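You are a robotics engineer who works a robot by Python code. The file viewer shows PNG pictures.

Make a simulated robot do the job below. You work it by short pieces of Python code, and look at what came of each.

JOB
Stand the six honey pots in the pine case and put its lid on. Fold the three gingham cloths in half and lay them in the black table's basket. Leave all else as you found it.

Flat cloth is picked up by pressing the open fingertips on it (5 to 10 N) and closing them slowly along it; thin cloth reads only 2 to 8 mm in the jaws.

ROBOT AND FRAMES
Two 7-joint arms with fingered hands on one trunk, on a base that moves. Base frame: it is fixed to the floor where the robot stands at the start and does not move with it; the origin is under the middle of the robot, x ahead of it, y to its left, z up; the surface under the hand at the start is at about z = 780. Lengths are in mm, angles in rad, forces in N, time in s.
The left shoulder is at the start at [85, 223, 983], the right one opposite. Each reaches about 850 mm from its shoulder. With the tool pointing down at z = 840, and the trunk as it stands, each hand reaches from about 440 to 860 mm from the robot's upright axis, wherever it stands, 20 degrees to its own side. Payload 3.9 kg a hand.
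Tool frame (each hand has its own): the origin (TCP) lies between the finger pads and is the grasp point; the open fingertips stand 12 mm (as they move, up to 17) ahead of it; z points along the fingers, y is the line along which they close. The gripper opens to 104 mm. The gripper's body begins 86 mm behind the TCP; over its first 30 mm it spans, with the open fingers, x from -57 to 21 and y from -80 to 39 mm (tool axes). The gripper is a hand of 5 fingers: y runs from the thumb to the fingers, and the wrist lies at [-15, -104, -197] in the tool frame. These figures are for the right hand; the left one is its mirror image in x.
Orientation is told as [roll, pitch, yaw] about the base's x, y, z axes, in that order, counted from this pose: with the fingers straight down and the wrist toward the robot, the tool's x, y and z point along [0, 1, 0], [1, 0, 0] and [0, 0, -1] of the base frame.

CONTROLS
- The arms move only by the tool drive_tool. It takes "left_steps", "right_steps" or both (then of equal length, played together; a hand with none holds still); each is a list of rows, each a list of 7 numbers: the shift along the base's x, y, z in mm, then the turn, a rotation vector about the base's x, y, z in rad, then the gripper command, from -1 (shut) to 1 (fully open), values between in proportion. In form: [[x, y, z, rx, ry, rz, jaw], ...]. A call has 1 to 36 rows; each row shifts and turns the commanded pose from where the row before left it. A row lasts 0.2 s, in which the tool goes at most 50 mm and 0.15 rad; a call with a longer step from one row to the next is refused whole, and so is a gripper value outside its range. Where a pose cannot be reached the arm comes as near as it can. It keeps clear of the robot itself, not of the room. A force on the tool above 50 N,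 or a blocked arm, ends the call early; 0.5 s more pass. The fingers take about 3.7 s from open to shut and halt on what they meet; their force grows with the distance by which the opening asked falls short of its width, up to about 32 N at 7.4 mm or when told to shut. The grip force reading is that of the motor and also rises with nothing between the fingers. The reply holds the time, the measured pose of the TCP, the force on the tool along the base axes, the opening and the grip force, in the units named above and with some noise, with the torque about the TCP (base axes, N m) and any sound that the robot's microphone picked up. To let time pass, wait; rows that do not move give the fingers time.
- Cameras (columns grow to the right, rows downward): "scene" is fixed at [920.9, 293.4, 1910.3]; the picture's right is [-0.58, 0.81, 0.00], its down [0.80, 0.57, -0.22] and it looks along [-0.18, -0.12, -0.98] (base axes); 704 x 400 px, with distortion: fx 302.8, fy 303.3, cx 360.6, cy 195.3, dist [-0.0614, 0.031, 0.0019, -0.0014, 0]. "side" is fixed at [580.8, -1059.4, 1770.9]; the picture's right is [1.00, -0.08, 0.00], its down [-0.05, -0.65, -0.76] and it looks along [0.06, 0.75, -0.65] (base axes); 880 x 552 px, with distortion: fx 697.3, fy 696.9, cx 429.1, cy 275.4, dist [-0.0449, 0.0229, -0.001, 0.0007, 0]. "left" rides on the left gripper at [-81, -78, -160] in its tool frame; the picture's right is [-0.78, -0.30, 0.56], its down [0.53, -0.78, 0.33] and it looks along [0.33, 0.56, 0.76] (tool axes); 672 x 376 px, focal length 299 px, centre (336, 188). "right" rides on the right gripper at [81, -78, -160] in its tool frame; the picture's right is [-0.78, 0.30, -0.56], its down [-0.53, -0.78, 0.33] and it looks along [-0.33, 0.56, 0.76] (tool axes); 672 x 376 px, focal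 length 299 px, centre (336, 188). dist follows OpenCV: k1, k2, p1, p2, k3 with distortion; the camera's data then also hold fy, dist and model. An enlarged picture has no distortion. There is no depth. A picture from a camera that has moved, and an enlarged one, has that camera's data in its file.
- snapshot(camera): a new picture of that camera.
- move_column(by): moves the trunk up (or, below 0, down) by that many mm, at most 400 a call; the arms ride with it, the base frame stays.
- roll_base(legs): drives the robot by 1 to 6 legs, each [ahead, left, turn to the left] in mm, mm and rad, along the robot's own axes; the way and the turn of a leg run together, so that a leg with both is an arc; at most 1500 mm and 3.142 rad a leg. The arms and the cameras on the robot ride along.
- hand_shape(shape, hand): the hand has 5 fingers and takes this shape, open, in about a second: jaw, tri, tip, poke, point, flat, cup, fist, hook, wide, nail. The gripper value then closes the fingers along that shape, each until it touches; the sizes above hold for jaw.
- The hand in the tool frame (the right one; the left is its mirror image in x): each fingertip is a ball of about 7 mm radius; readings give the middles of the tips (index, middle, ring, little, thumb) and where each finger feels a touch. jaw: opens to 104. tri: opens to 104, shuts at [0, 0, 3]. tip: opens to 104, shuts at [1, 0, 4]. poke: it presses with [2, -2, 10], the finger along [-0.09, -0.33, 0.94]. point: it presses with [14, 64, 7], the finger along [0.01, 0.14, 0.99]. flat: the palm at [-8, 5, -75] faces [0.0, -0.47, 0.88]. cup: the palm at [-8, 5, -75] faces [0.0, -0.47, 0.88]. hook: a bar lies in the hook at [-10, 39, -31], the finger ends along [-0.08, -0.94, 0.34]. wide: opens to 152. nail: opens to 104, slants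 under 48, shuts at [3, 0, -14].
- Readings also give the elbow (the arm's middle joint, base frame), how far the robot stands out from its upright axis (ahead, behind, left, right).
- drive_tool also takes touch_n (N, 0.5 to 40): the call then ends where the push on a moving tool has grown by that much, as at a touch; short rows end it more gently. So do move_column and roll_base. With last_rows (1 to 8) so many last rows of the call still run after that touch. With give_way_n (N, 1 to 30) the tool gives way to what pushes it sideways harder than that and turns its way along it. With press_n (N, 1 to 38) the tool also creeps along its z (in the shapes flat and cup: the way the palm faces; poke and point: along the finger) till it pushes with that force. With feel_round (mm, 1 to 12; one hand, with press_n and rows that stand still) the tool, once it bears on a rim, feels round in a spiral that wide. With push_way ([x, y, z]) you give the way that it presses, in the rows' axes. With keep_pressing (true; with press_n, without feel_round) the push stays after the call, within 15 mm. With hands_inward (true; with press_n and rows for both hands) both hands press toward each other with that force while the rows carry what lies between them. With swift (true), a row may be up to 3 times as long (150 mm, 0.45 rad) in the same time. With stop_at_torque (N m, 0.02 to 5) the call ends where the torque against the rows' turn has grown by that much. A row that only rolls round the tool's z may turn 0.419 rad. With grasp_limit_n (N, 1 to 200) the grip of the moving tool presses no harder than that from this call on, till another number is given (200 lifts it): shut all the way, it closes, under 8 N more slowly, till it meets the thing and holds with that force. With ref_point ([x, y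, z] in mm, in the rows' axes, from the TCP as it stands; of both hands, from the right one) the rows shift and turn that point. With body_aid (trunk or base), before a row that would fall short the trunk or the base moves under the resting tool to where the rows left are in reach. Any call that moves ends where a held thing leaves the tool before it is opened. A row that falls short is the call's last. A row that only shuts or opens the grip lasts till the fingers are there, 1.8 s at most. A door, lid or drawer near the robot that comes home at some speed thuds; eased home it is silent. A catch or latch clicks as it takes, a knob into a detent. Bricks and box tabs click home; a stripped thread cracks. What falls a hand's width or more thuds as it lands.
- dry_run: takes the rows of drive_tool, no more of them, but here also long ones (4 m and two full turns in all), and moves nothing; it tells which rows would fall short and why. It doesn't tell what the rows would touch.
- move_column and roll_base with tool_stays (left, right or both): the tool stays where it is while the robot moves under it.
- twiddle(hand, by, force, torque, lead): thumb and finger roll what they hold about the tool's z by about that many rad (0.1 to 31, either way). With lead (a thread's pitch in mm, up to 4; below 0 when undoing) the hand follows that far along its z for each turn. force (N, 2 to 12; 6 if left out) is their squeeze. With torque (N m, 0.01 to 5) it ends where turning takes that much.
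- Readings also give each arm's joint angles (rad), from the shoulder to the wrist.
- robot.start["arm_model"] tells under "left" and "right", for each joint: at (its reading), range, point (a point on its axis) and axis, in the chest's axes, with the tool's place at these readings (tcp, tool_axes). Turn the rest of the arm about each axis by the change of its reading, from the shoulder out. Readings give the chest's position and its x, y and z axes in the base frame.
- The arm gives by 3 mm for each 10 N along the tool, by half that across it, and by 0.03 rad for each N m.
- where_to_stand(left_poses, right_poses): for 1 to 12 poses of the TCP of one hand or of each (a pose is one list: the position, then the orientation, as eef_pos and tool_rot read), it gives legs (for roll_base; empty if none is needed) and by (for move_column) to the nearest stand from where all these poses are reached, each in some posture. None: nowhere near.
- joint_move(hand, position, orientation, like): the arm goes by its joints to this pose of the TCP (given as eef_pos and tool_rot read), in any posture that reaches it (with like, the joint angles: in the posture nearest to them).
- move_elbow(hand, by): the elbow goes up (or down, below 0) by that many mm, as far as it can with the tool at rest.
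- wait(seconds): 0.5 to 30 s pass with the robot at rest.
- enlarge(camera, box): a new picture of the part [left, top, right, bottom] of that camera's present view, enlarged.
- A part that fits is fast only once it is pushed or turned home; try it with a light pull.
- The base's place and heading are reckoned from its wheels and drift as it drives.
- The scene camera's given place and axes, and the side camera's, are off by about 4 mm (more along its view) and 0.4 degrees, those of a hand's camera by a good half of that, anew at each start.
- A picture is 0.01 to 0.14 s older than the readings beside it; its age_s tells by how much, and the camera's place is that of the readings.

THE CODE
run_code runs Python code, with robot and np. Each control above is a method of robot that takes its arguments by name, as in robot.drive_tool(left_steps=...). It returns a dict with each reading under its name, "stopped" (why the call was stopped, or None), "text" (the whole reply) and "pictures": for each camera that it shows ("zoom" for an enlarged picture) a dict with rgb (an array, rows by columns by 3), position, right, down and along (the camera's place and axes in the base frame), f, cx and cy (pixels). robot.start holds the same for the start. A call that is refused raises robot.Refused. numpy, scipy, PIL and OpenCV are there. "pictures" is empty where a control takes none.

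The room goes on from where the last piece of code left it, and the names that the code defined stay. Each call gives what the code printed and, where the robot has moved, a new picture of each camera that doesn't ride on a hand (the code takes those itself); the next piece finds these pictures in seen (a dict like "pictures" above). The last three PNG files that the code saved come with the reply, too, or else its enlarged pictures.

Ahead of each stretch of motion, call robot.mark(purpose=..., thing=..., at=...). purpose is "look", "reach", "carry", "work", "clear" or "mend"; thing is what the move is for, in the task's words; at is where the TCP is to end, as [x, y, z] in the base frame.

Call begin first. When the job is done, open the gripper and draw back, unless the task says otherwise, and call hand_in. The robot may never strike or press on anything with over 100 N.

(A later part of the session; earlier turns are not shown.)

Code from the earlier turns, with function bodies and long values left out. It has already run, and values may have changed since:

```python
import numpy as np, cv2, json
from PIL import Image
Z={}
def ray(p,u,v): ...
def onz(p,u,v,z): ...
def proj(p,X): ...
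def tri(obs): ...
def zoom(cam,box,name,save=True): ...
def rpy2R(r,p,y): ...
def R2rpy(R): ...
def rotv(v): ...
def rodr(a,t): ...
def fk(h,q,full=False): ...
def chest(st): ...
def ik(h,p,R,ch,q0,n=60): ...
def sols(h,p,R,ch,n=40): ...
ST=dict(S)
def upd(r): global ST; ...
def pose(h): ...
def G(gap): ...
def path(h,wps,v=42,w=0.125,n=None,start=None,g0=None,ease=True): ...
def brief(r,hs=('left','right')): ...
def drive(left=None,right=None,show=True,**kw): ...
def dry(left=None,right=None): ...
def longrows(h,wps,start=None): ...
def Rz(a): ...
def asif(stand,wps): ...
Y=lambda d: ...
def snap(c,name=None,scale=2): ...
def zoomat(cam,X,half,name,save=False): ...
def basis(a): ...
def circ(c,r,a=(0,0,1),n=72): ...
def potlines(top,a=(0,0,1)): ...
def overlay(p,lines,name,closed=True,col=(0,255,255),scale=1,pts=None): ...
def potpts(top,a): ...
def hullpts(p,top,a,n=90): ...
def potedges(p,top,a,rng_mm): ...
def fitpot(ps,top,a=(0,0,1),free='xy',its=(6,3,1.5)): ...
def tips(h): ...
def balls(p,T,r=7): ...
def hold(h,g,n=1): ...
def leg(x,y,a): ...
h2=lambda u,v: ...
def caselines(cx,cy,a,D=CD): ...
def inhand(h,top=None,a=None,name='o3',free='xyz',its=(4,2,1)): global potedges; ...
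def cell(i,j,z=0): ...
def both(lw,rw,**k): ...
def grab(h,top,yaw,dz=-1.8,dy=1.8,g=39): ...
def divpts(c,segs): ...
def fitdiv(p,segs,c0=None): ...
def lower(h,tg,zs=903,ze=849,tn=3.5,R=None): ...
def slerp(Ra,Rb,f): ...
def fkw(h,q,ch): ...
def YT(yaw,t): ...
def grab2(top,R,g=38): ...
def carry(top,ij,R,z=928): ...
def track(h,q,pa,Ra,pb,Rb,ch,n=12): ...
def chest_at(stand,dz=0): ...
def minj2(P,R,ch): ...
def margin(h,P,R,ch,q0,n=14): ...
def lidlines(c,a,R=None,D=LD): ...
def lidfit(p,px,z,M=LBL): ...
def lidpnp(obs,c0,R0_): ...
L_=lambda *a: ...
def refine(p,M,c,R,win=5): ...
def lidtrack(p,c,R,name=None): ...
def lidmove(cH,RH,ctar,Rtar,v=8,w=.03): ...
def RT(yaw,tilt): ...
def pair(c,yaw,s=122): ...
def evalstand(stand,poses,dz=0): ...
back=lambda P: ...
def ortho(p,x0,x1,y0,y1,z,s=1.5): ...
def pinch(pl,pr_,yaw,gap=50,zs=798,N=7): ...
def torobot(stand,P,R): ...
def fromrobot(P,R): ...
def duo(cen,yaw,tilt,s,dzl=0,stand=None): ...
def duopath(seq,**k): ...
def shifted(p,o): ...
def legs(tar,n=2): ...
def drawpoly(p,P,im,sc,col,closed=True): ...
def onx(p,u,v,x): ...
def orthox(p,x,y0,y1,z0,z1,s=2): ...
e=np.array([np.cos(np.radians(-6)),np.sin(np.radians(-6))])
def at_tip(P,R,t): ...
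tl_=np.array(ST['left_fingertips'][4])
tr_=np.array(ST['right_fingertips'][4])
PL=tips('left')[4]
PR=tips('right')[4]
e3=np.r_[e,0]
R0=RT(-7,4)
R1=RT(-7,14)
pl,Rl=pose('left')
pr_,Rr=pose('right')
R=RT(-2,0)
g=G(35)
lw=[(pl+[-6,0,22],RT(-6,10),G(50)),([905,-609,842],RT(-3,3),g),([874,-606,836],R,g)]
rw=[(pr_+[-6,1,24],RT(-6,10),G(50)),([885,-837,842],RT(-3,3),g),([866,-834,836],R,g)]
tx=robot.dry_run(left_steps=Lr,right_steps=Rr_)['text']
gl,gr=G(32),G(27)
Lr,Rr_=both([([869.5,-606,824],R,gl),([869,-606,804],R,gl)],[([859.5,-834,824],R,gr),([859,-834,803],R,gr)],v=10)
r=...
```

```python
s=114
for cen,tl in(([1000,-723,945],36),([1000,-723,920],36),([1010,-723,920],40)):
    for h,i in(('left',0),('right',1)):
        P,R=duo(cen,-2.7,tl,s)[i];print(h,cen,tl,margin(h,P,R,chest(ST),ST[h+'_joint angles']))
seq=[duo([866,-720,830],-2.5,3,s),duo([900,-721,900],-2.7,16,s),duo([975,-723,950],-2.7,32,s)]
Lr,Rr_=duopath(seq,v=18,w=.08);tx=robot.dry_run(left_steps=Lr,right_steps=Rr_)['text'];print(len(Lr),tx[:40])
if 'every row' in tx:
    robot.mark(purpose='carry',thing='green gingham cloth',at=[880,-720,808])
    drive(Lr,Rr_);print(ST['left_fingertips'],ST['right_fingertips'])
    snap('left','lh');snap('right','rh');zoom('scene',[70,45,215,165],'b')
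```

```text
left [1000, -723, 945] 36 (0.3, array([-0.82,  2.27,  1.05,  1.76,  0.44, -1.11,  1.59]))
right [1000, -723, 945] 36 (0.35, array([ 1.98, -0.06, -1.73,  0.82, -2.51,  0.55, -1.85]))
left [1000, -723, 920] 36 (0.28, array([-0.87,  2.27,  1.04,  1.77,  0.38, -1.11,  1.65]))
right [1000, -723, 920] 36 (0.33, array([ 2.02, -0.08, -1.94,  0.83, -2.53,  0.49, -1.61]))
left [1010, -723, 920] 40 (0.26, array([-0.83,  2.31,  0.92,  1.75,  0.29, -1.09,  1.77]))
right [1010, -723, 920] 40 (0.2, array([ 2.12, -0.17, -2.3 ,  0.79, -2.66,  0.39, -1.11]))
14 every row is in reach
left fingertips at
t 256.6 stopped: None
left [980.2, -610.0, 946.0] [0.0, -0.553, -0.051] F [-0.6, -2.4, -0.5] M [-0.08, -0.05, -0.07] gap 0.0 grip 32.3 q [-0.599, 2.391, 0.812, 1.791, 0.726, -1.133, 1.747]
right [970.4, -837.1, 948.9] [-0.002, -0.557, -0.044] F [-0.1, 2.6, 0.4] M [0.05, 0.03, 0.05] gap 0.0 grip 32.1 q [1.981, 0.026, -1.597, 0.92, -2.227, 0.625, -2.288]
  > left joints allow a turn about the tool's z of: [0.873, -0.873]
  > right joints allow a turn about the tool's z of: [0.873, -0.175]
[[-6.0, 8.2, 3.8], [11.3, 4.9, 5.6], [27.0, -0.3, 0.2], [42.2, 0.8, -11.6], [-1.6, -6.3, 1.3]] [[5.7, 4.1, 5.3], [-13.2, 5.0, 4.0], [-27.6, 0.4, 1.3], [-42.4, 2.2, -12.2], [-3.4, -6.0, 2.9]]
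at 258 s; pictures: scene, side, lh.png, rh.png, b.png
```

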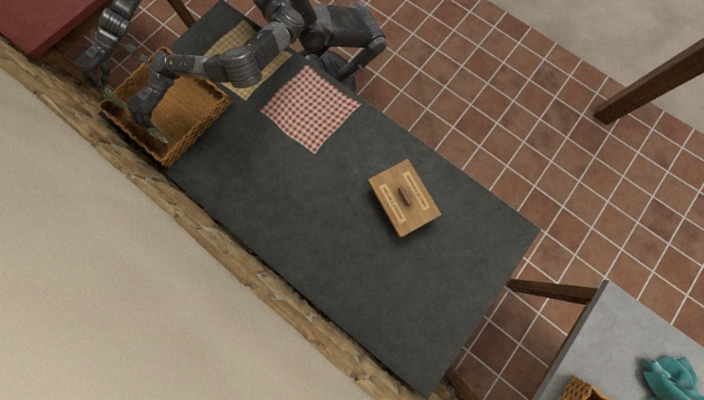

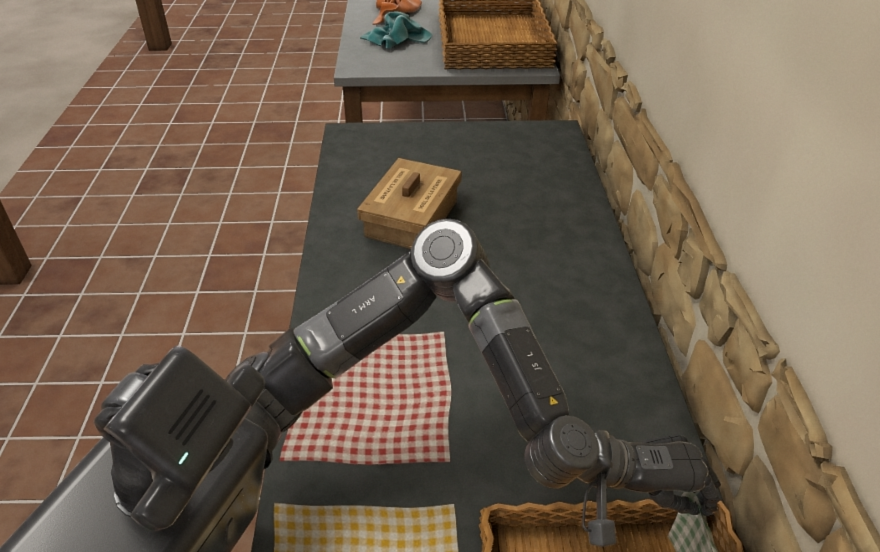

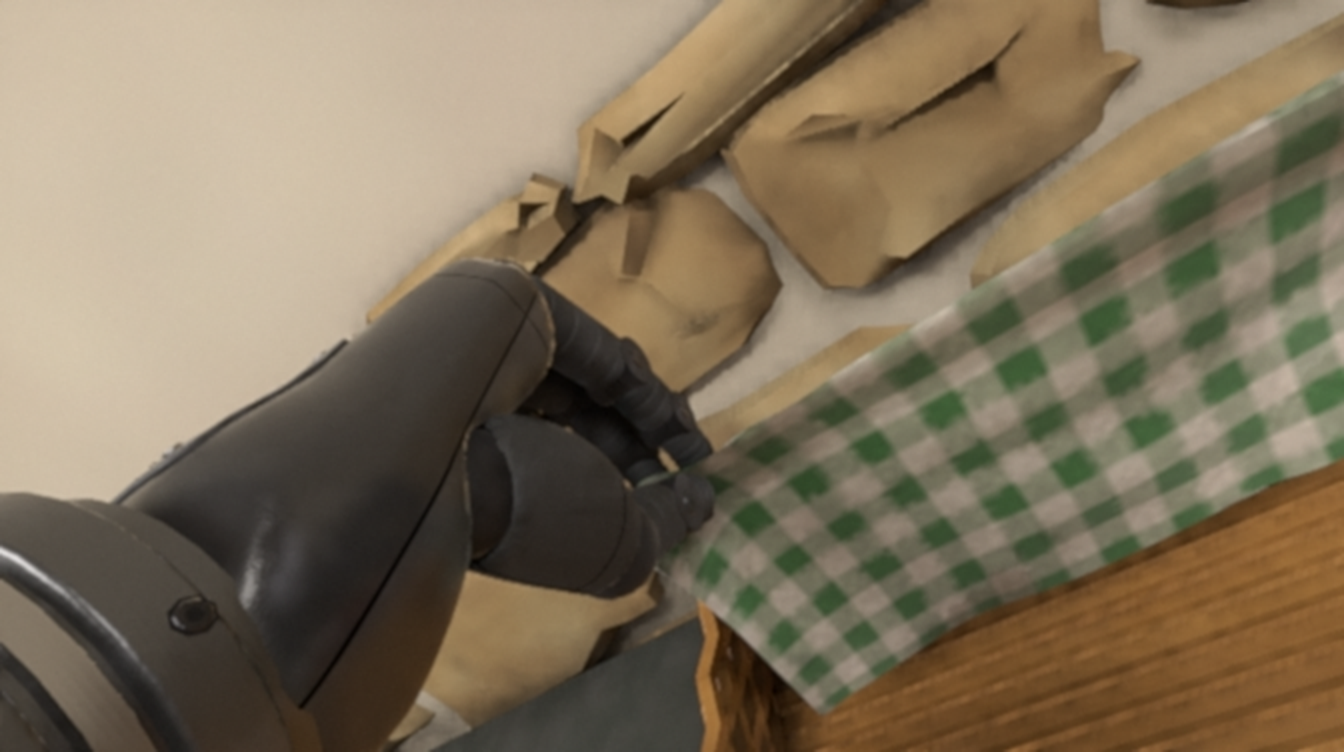

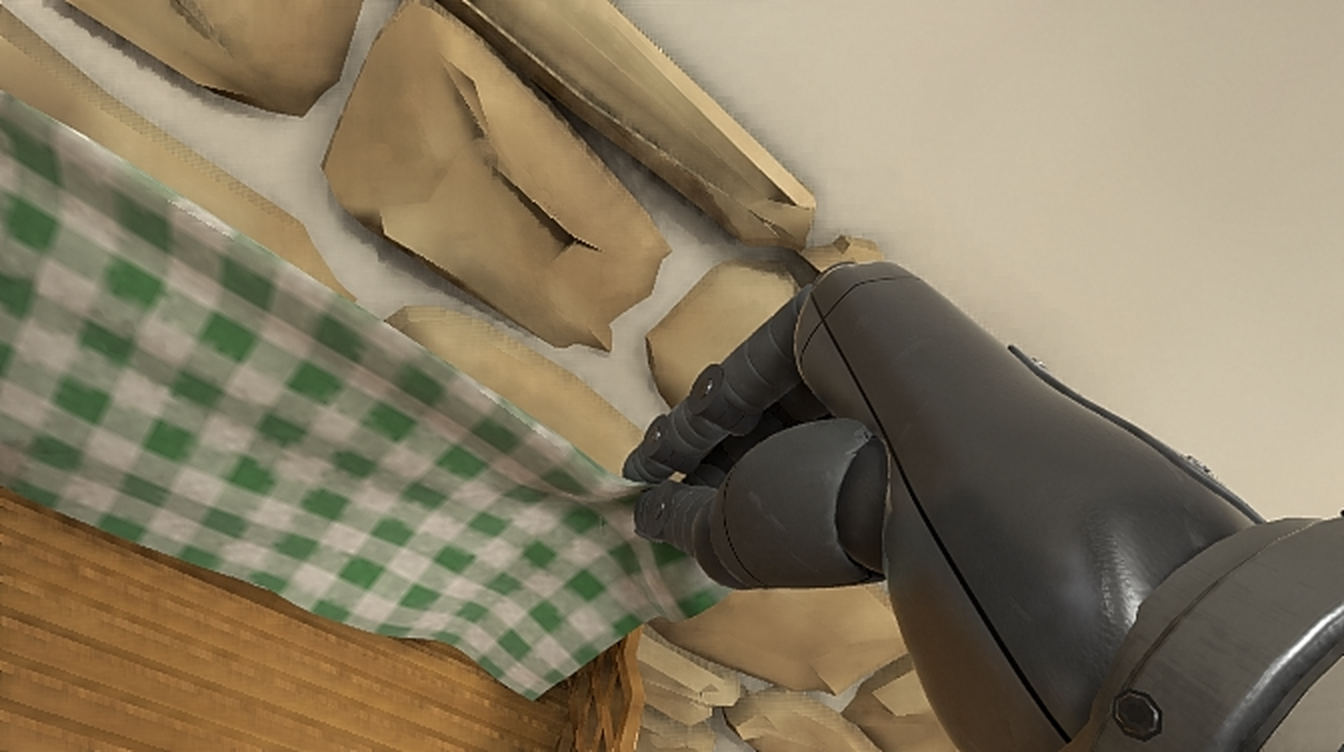

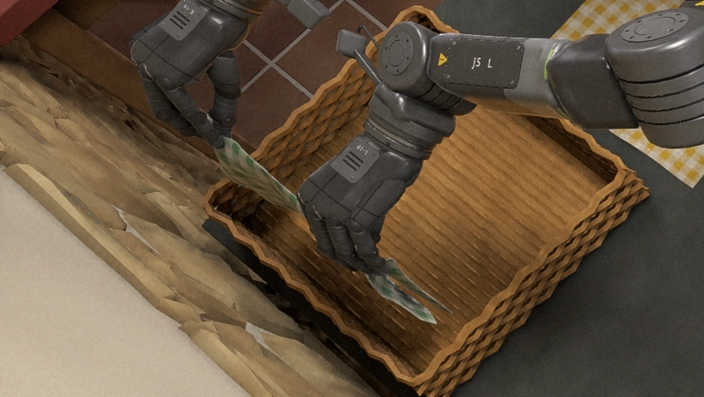

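```python
snap('left','lh',1);snap('right','rh',1);zoom('scene',[125,115,185,160],'c');zoom('side',[640,480,755,552],'a')
Image.fromarray(np.concatenate([orthox(Z['lh'],975,-900,-520,780,990),orthox(Z['rh'],975,-900,-520,780,990)],1)).save('o1.png')
print(tri([(Z['b'],452,313),(Z['lh'],*h2(823,714))]))
```

```text
(array([ 975.1, -581.6,  819. ]), [5.4, 5.4])
at 258 s; pictures: c.png, a.png, o1.png
```

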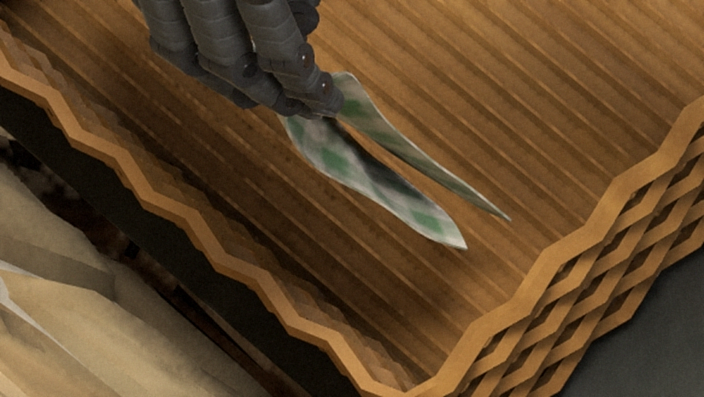

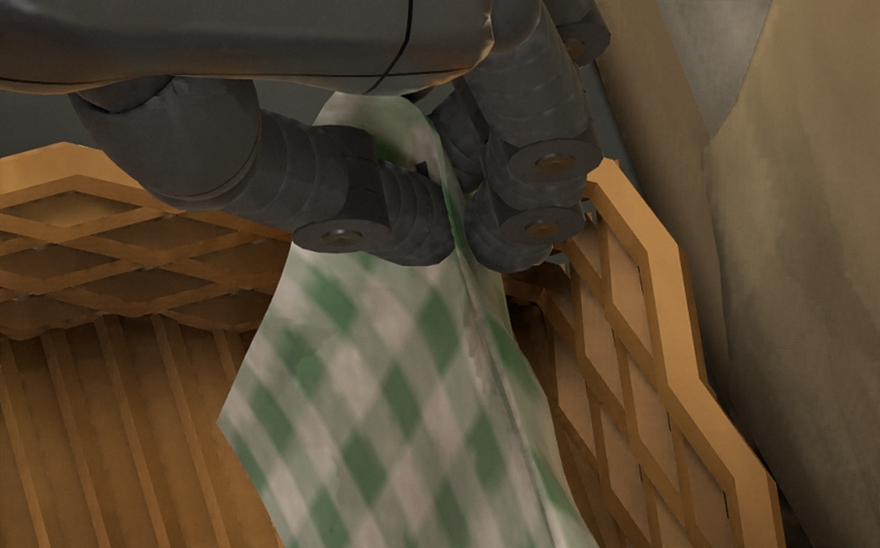

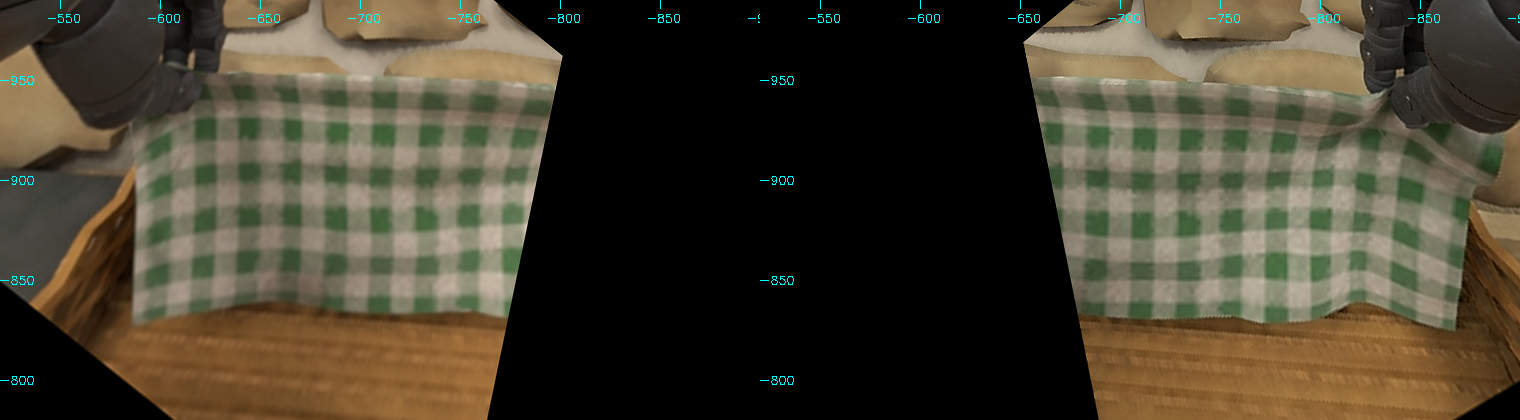

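```python
s=113
seq=[duo([992,-724,938],-2.7,35,s),duo([992,-724,921],-2.7,35,s),duo([958,-722,900],-2.7,31,s),duo([912,-720,860],-2.7,27,s),duo([868,-718,812],-2.7,24,s)]
Lr,Rr_=duopath(seq,v=13,w=.06);tx=robot.dry_run(left_steps=Lr,right_steps=Rr_)['text'];print(len(Lr),tx[:400])
if 'every row' in tx:
    drive(Lr,Rr_);print(ST['left_fingertips'],ST['right_fingertips'])
    snap('left','lh');snap('right','rh');zoom('scene',[100,60,210,160],'b',False)
    Image.fromarray(ortho(Z['b'],760,1070,-920,-500,789,s=2.4)).save('o1.png')
```

```text
18 every row is in reach
left fingertips at the last pose, as now bent (base frame): [[882.0, -611.0, 811.0], [880.0, -594.0, 809.0], [875.0, -578.0, 812.0], [871.0, -563.0, 823.0], [868.0, -605.0, 809.0]]
right fingertips at the last pose, as now bent (base frame): [[868.0, -826.0, 808.0], [867.0, -846.0, 810.0], [861.0, -860.0, 810.0], [856.0, -875.0, 823.0], [857.0, -835.0, 806.0]]
t 261.6 stopped: None
left [873.2, -604.9, 812.9] [0.005, -0.419, -0.047] F [0.3, -3.3, 1.5] M [-0.01, -0.02, -0.01] gap 0.0 grip 31.5 q [-0.77, 2.381, 0.761, 2.126, 0.592, -1.349, 2.068]
right [861.4, -830.3, 812.2] [0.002, -0.421, -0.047] F [0.1, 2.8, 0.9] M [0.05, 0.06, 0.01] gap 0.0 grip 32.5 q [1.806, 0.293, -1.662, 1.497, -2.564, 0.829, -1.922]
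  > left joints allow a turn about the tool's z of: [1.396, -1.222]
  > right joints allow a turn about the tool's z of: [1.92, -0.524]
[[-6.0, 8.2, 3.8], [11.3, 4.9, 5.6], [27.0, -0.3, 0.2], [42.2, 0.8, -11.6], [-1.6, -6.3, 1.3]] [[6.5, 4.3, 4.6], [-14.4, 5.2, 4.5], [-27.6, 0.4, 1.3], [-42.4, 2.2, -12.2], [-3.4, -6.0, 2.9]]
at 262 s; pictures: scene, side, lh.png, rh.png, o1.png
```

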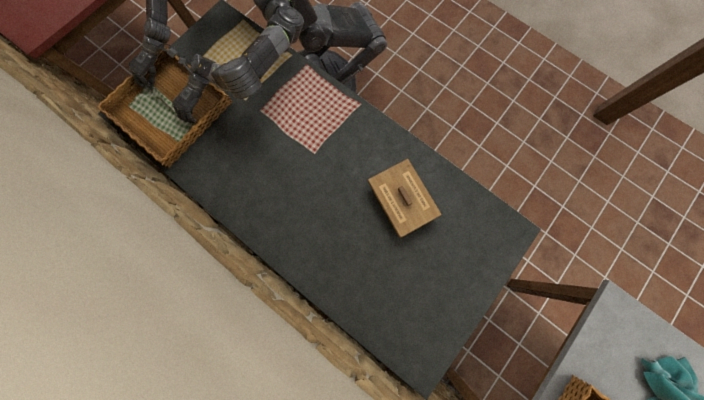

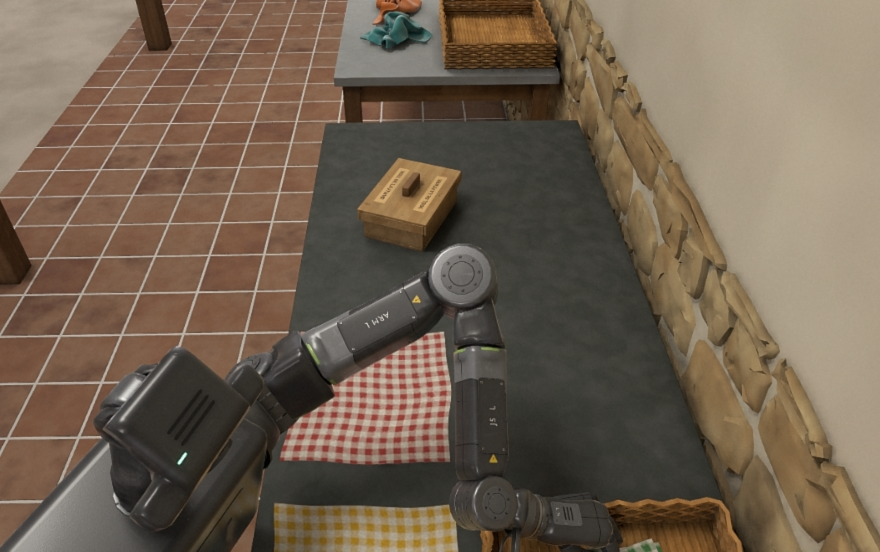

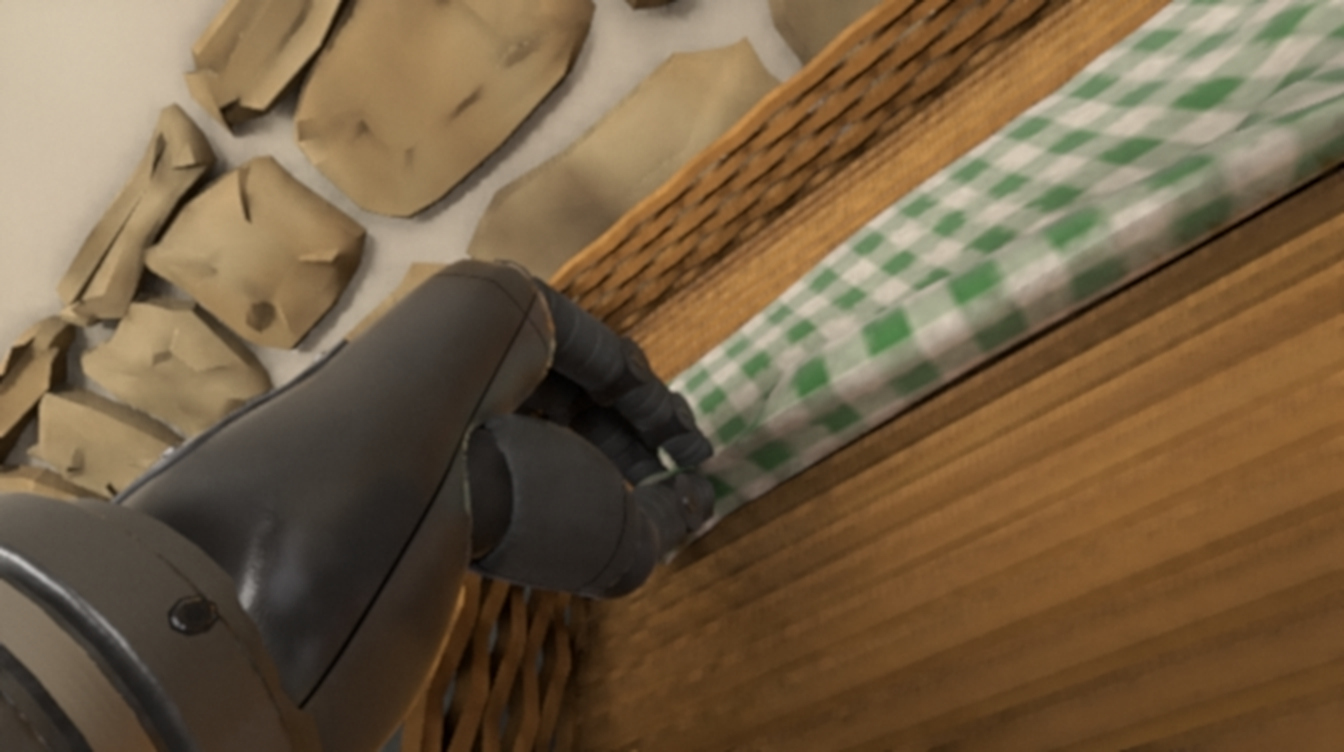

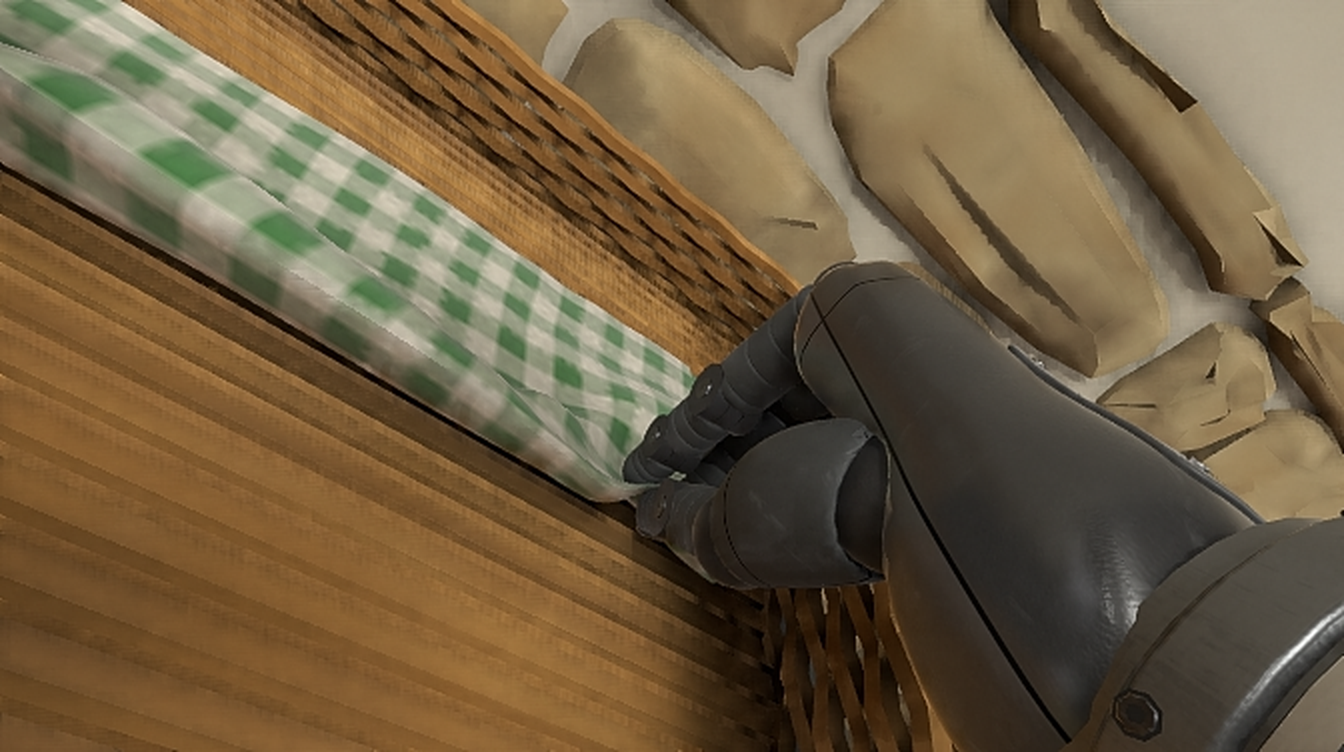

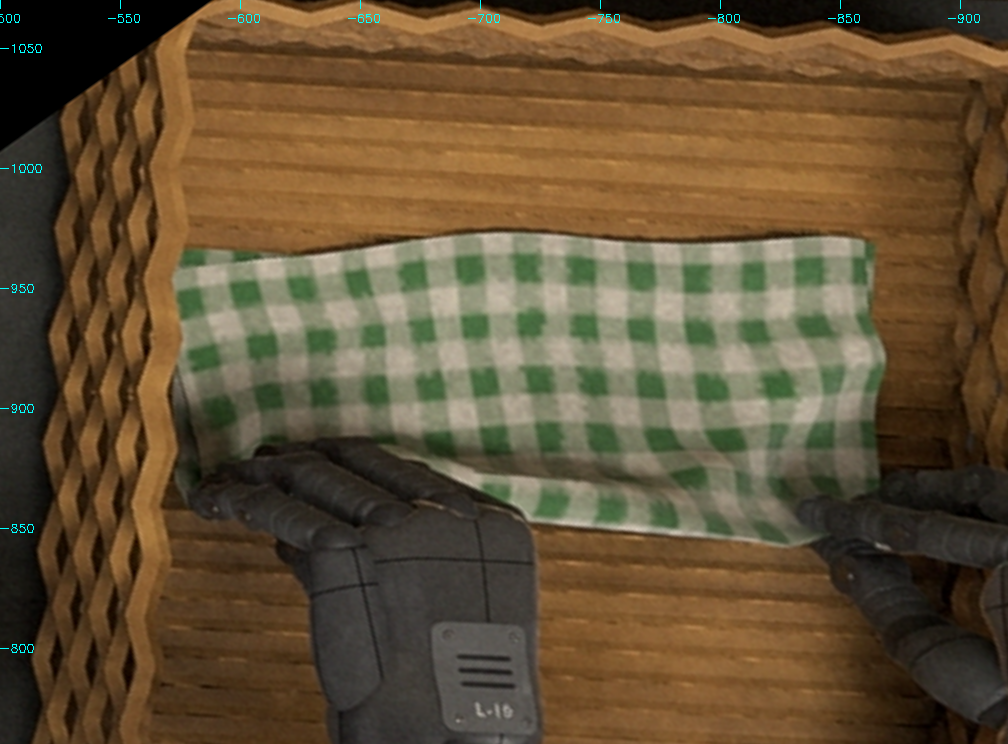

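```python
robot.mark(purpose='clear',thing='green gingham cloth',at=[840,-718,890])
g=G(34)
rowsL=[[-2,-1.2,-1,0,0,0,-1]]+[[-1.5,0,0,0,0,0,g]]*5
rowsR=[[-2,1.2,-1,0,0,0,-1]]+[[-1.5,0,0,0,0,0,g]]*5
pl,Rl=pose('left');pr_,Rr=pose('right')
sl=(pl+np.sum(rowsL,0)[:3],Rl);sr=(pr_+np.sum(rowsR,0)[:3],Rr)
a1=duo([852,-718,840],-2.7,22,114);a2=duo([815,-716,890],-3.5,6,116)
L2=path('left',[(*a1[0],G(45)),(*a2[0],G(56))],start=sl,g0=g,v=22,w=.08,n=8)
R2=path('right',[(*a1[1],G(45)),(*a2[1],G(56))],start=sr,g0=g,v=22,w=.08,n=8)
drive(rowsL+L2,rowsR+R2)
snap('left','lh');snap('right','rh');zoom('scene',[100,60,210,160],'b',False)
Image.fromarray(ortho(Z['b'],760,1070,-920,-500,789,s=2.4)).save('o1.png')
print(ST['stands out'],onz(seen['scene'],600,118,0).round())
```

```text
t 265.7 stopped: None
left [822.1, -599.2, 889.1] [-0.002, -0.105, -0.063] F [0.2, 0.1, 0.0] M [-0.02, 0.04, 0.0] gap 54.0 grip 0.1 q [-0.508, 2.309, 0.888, 2.108, 1.213, -1.293, 1.679]
right [808.6, -832.8, 889.4] [0.0, -0.103, -0.059] F [-0.1, -0.1, 0.6] M [0.01, 0.02, 0.01] gap 53.8 grip 0.0 q [2.044, 0.298, -1.602, 1.477, -1.932, 1.091, -2.258]
  > left joints allow a turn about the tool's z of: [3.142, -1.047]
  > right joints allow a turn about the tool's z of: [1.745, -0.349]
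[710.0, 440.0, 530.0, 360.0] [-866. 1105.    0.]
at 266 s; pictures: scene, side, lh.png, rh.png, o1.png
```

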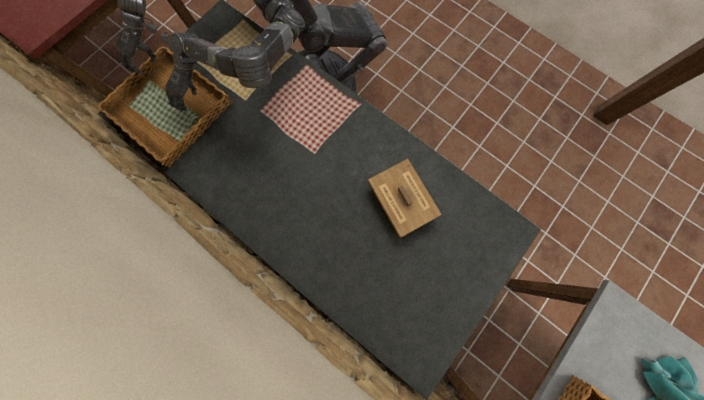

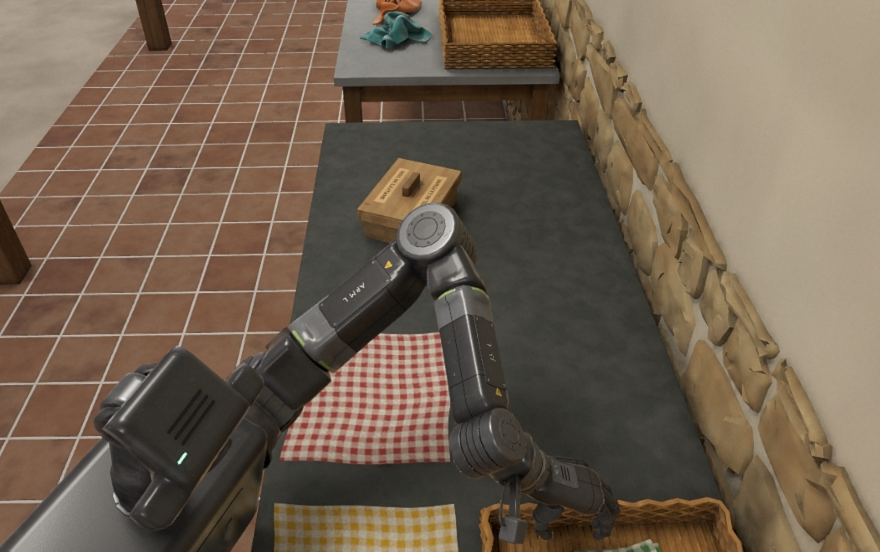

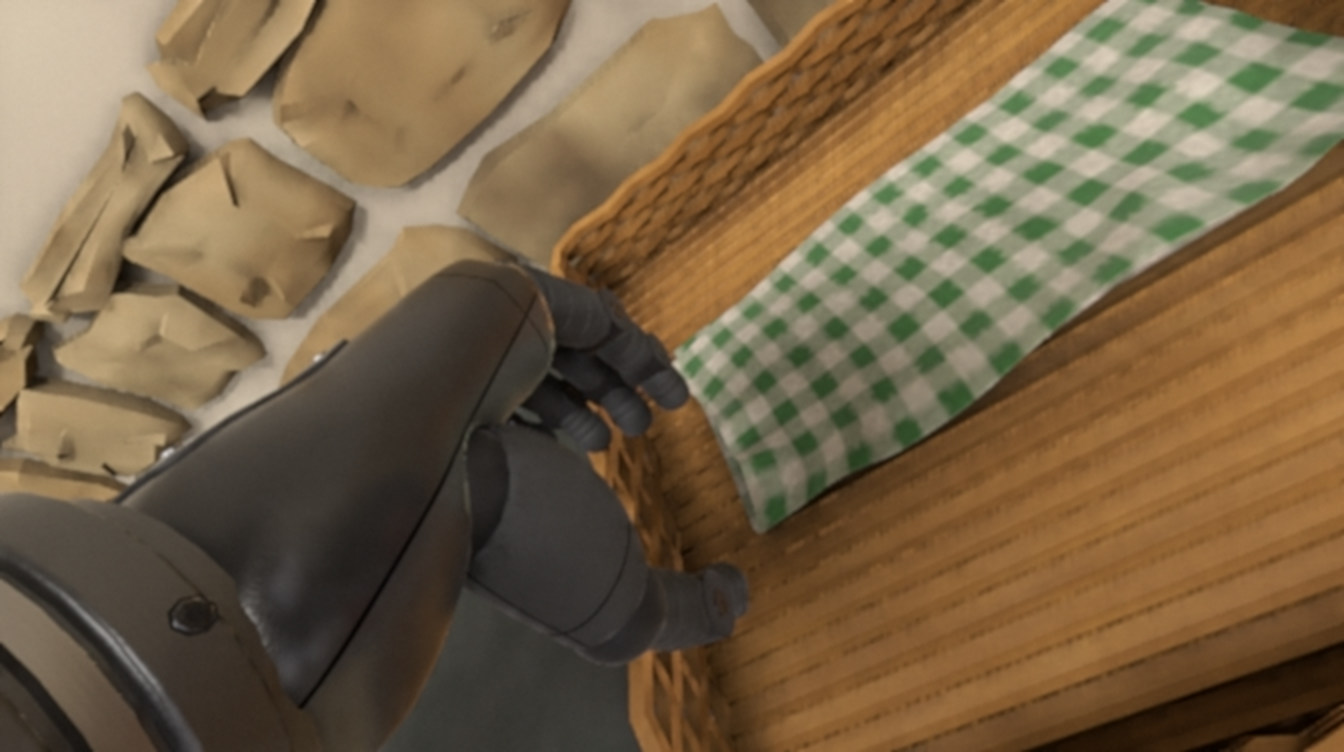

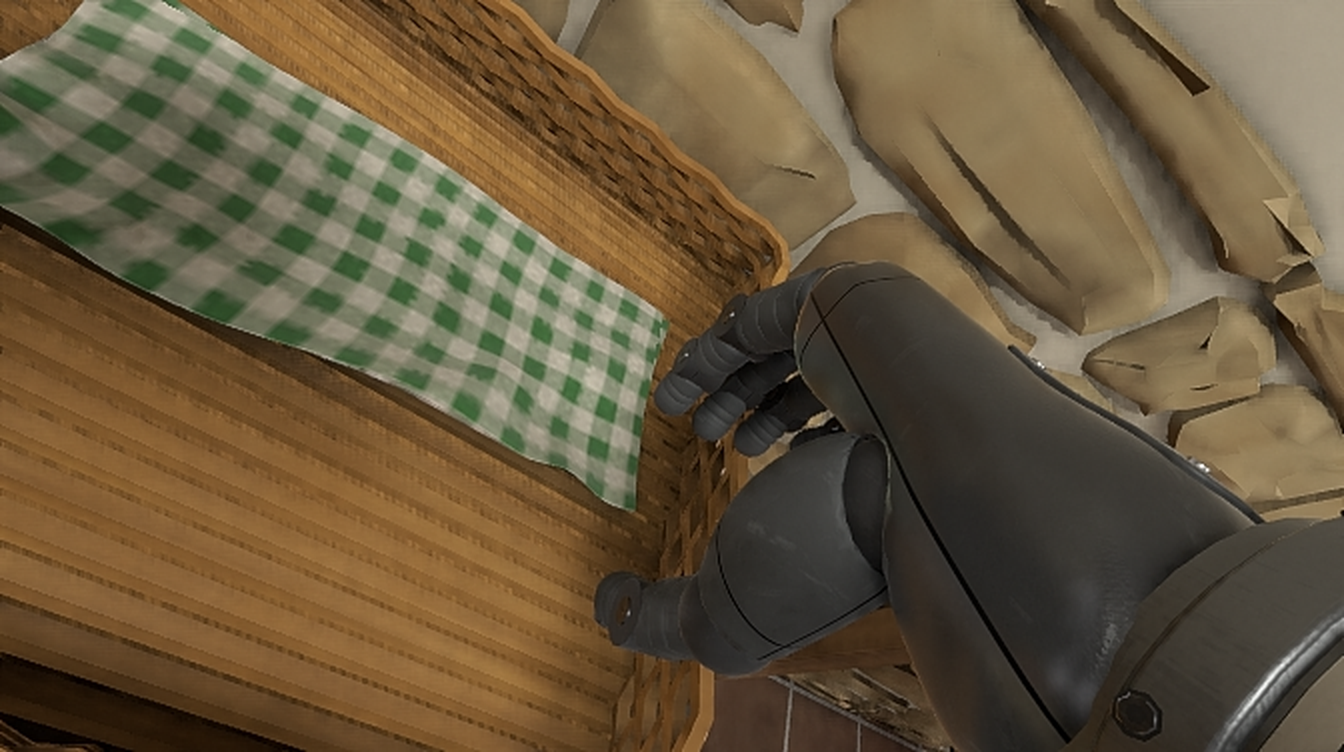

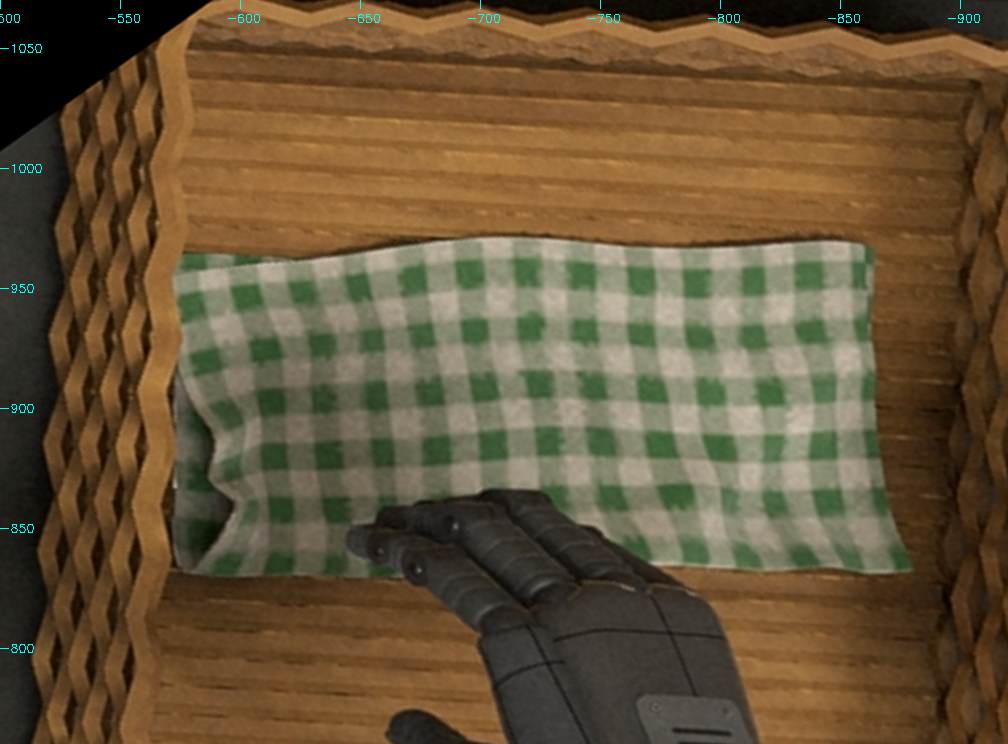

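```python
robot.mark(purpose='reach',thing='yellow gingham cloth',at=[523,-618,795])
lg=leg(-72,-470,-0.49);print(lg)
r=upd(robot.roll_base(legs=[lg]));brief(r);print(r['robot x, y, heading'])
snap('left','lh');snap('right','rh')
Image.fromarray(np.concatenate([ortho(Z['lh'],340,740,-810,-410,783,s=2),ortho(Z['rh'],340,740,-810,-410,783,s=2)],1)).save('o1.png')
```

```text
[-304.48940884950696, -50.25020948410144, -0.010000000000000009]
t 268.4 stopped: None
left [532.5, -511.5, 888.8] [-0.002, -0.105, -0.079] F [0.0, -0.3, 0.0] M [0.03, 0.02, 0.03] gap 54.0 grip 0.1 q [-0.513, 2.307, 0.885, 2.1, 1.21, -1.286, 1.676]
right [514.6, -745.6, 888.6] [0.0, -0.103, -0.075] F [-0.3, 0.0, 0.6] M [0.0, 0.01, 0.0] gap 54.0 grip 0.1 q [2.04, 0.293, -1.604, 1.464, -1.932, 1.087, -2.265]
[-64.9, -471.5, -0.496]
at 268 s; pictures: scene, side, lh.png, rh.png, o1.png
```

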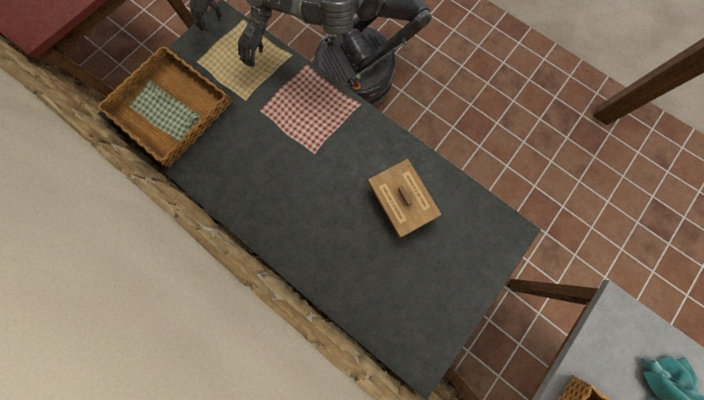

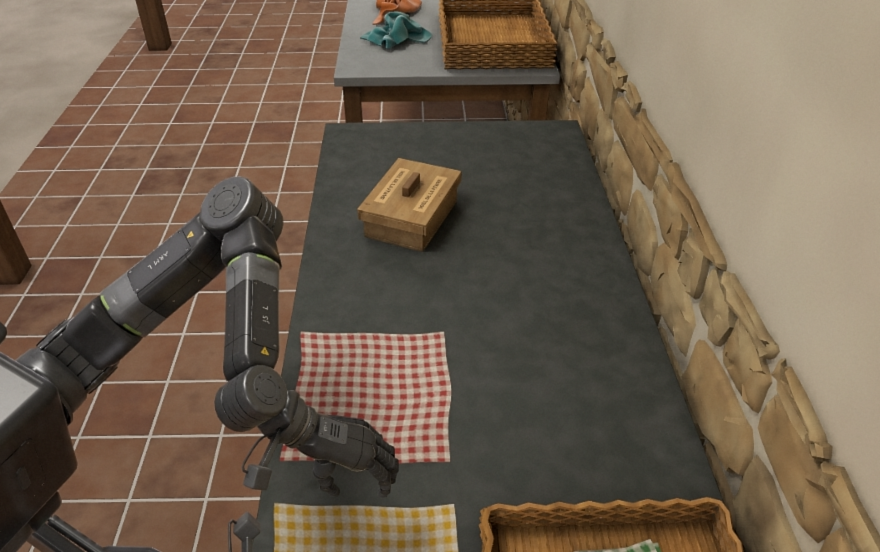

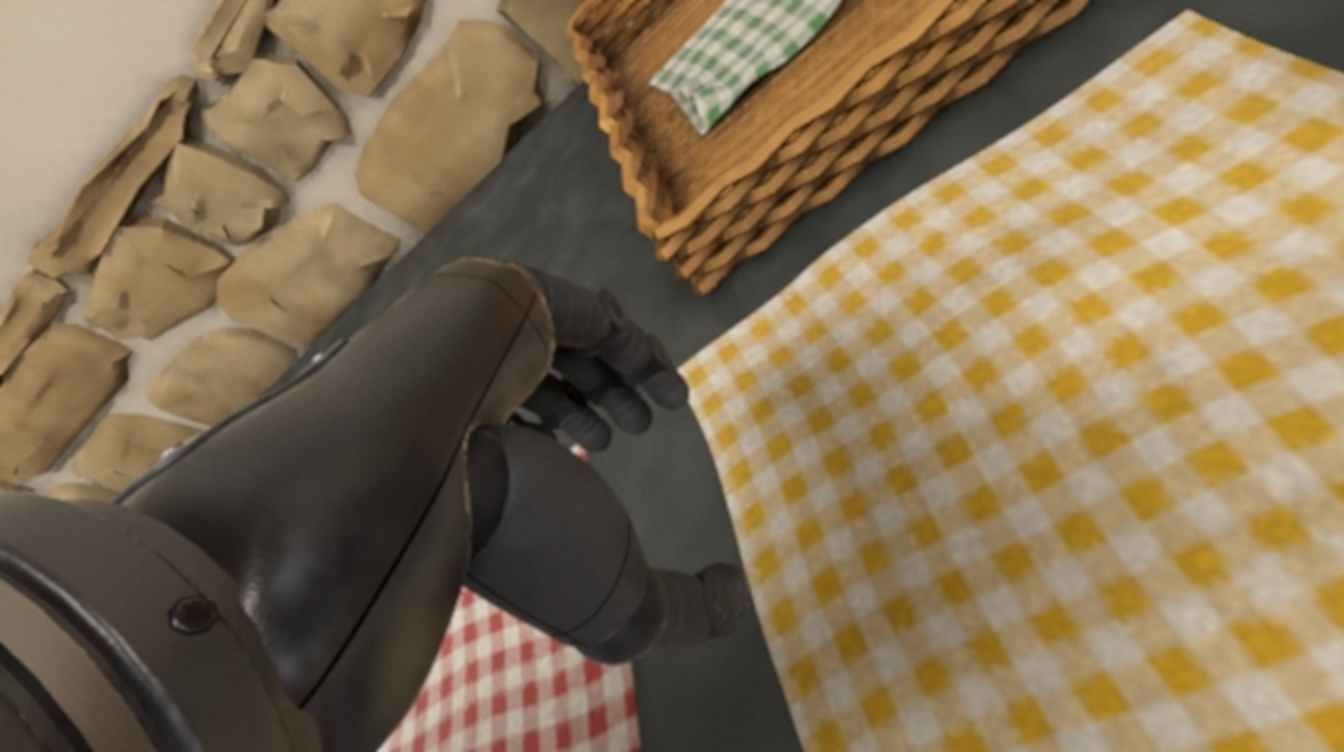

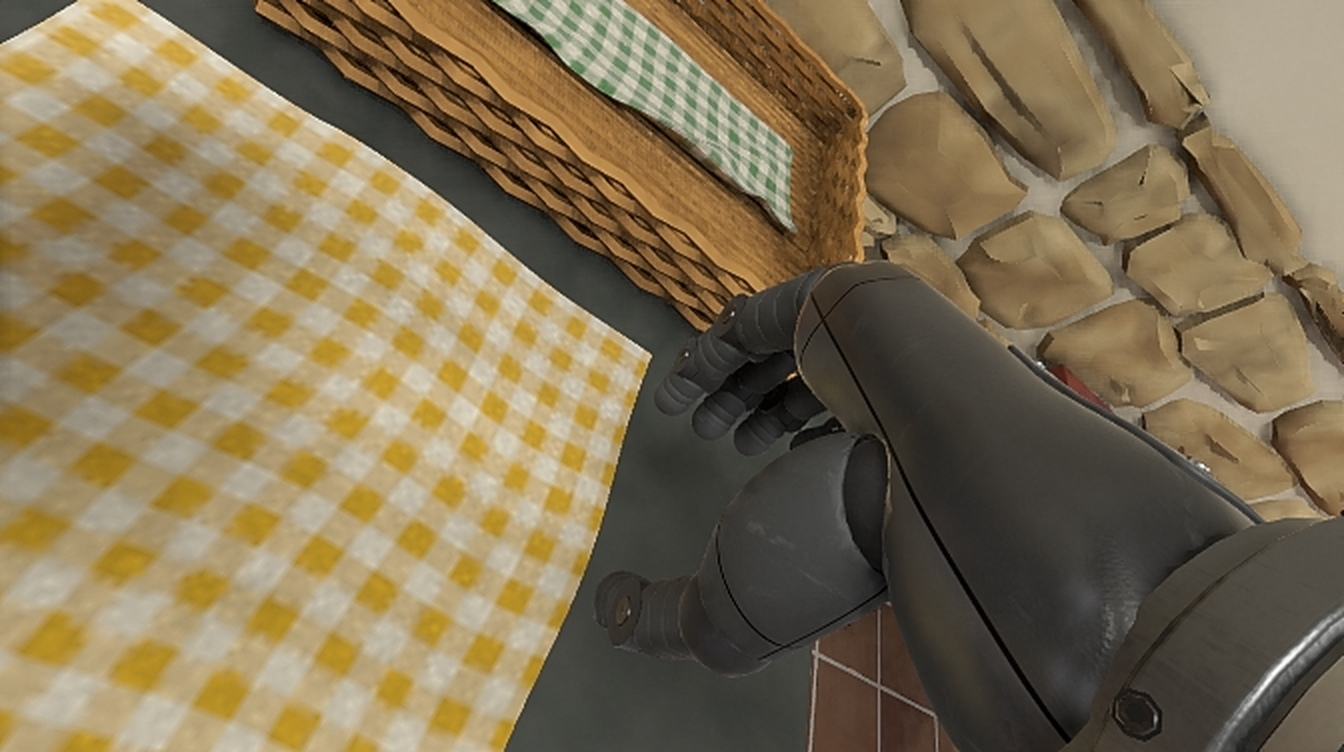

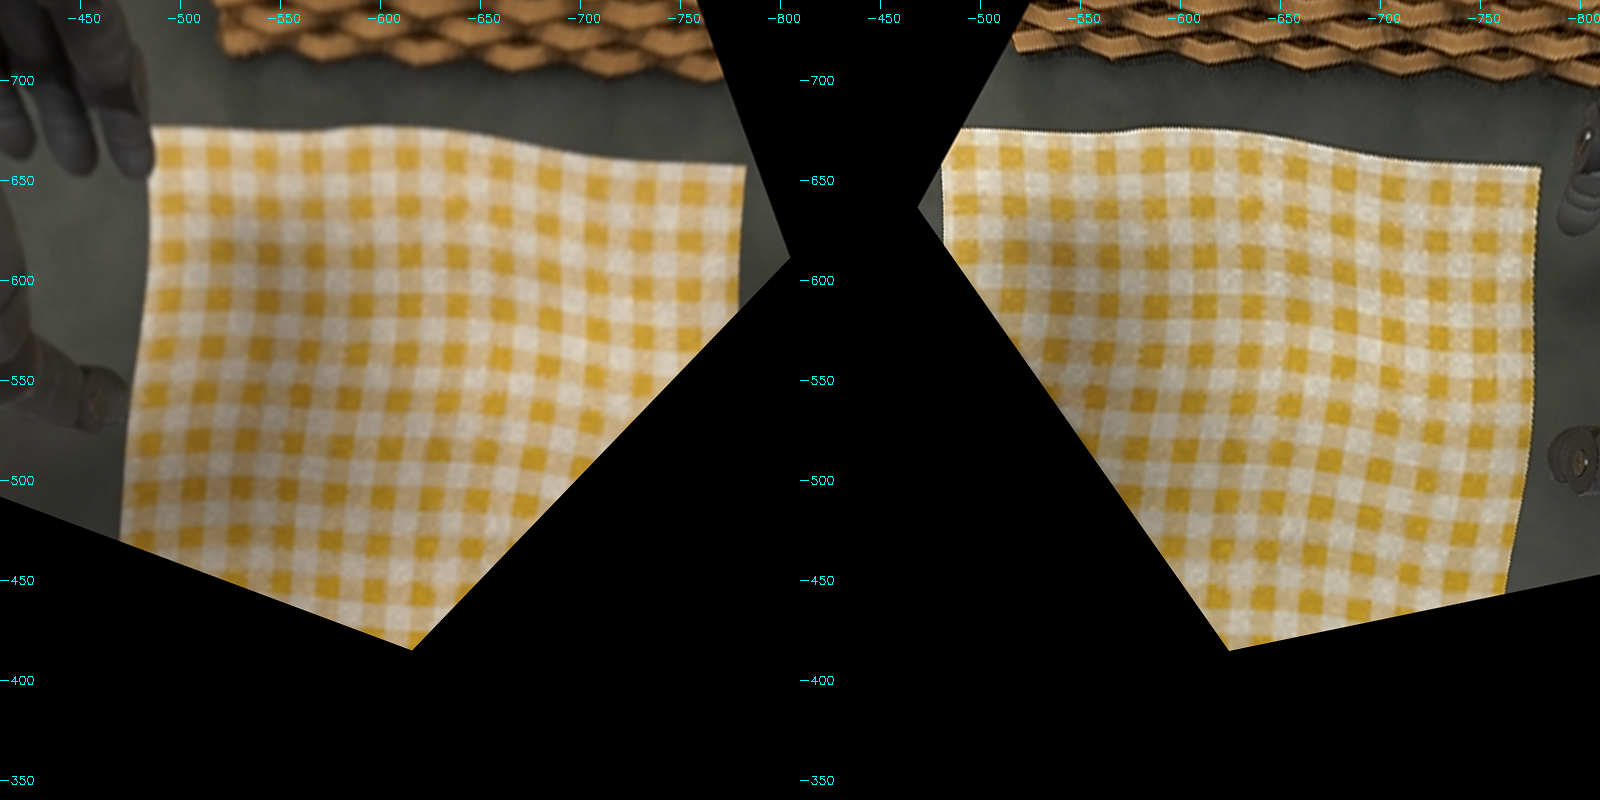

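```python
zoom('scene',[175,10,335,105],'b',False)
Image.fromarray(ortho(Z['b'],340,740,-810,-410,783,s=2.2)).save('o1.png')
zoom('side',[265,470,396,552],'a',False)
zoom('side',[260,420,470,552],'c',False)
Image.fromarray(ortho(Z['c'],340,740,-610,-410,783,s=2.2)).save('o2.png')
```

```text
at 268 s; pictures: o1.png, o2.png
```

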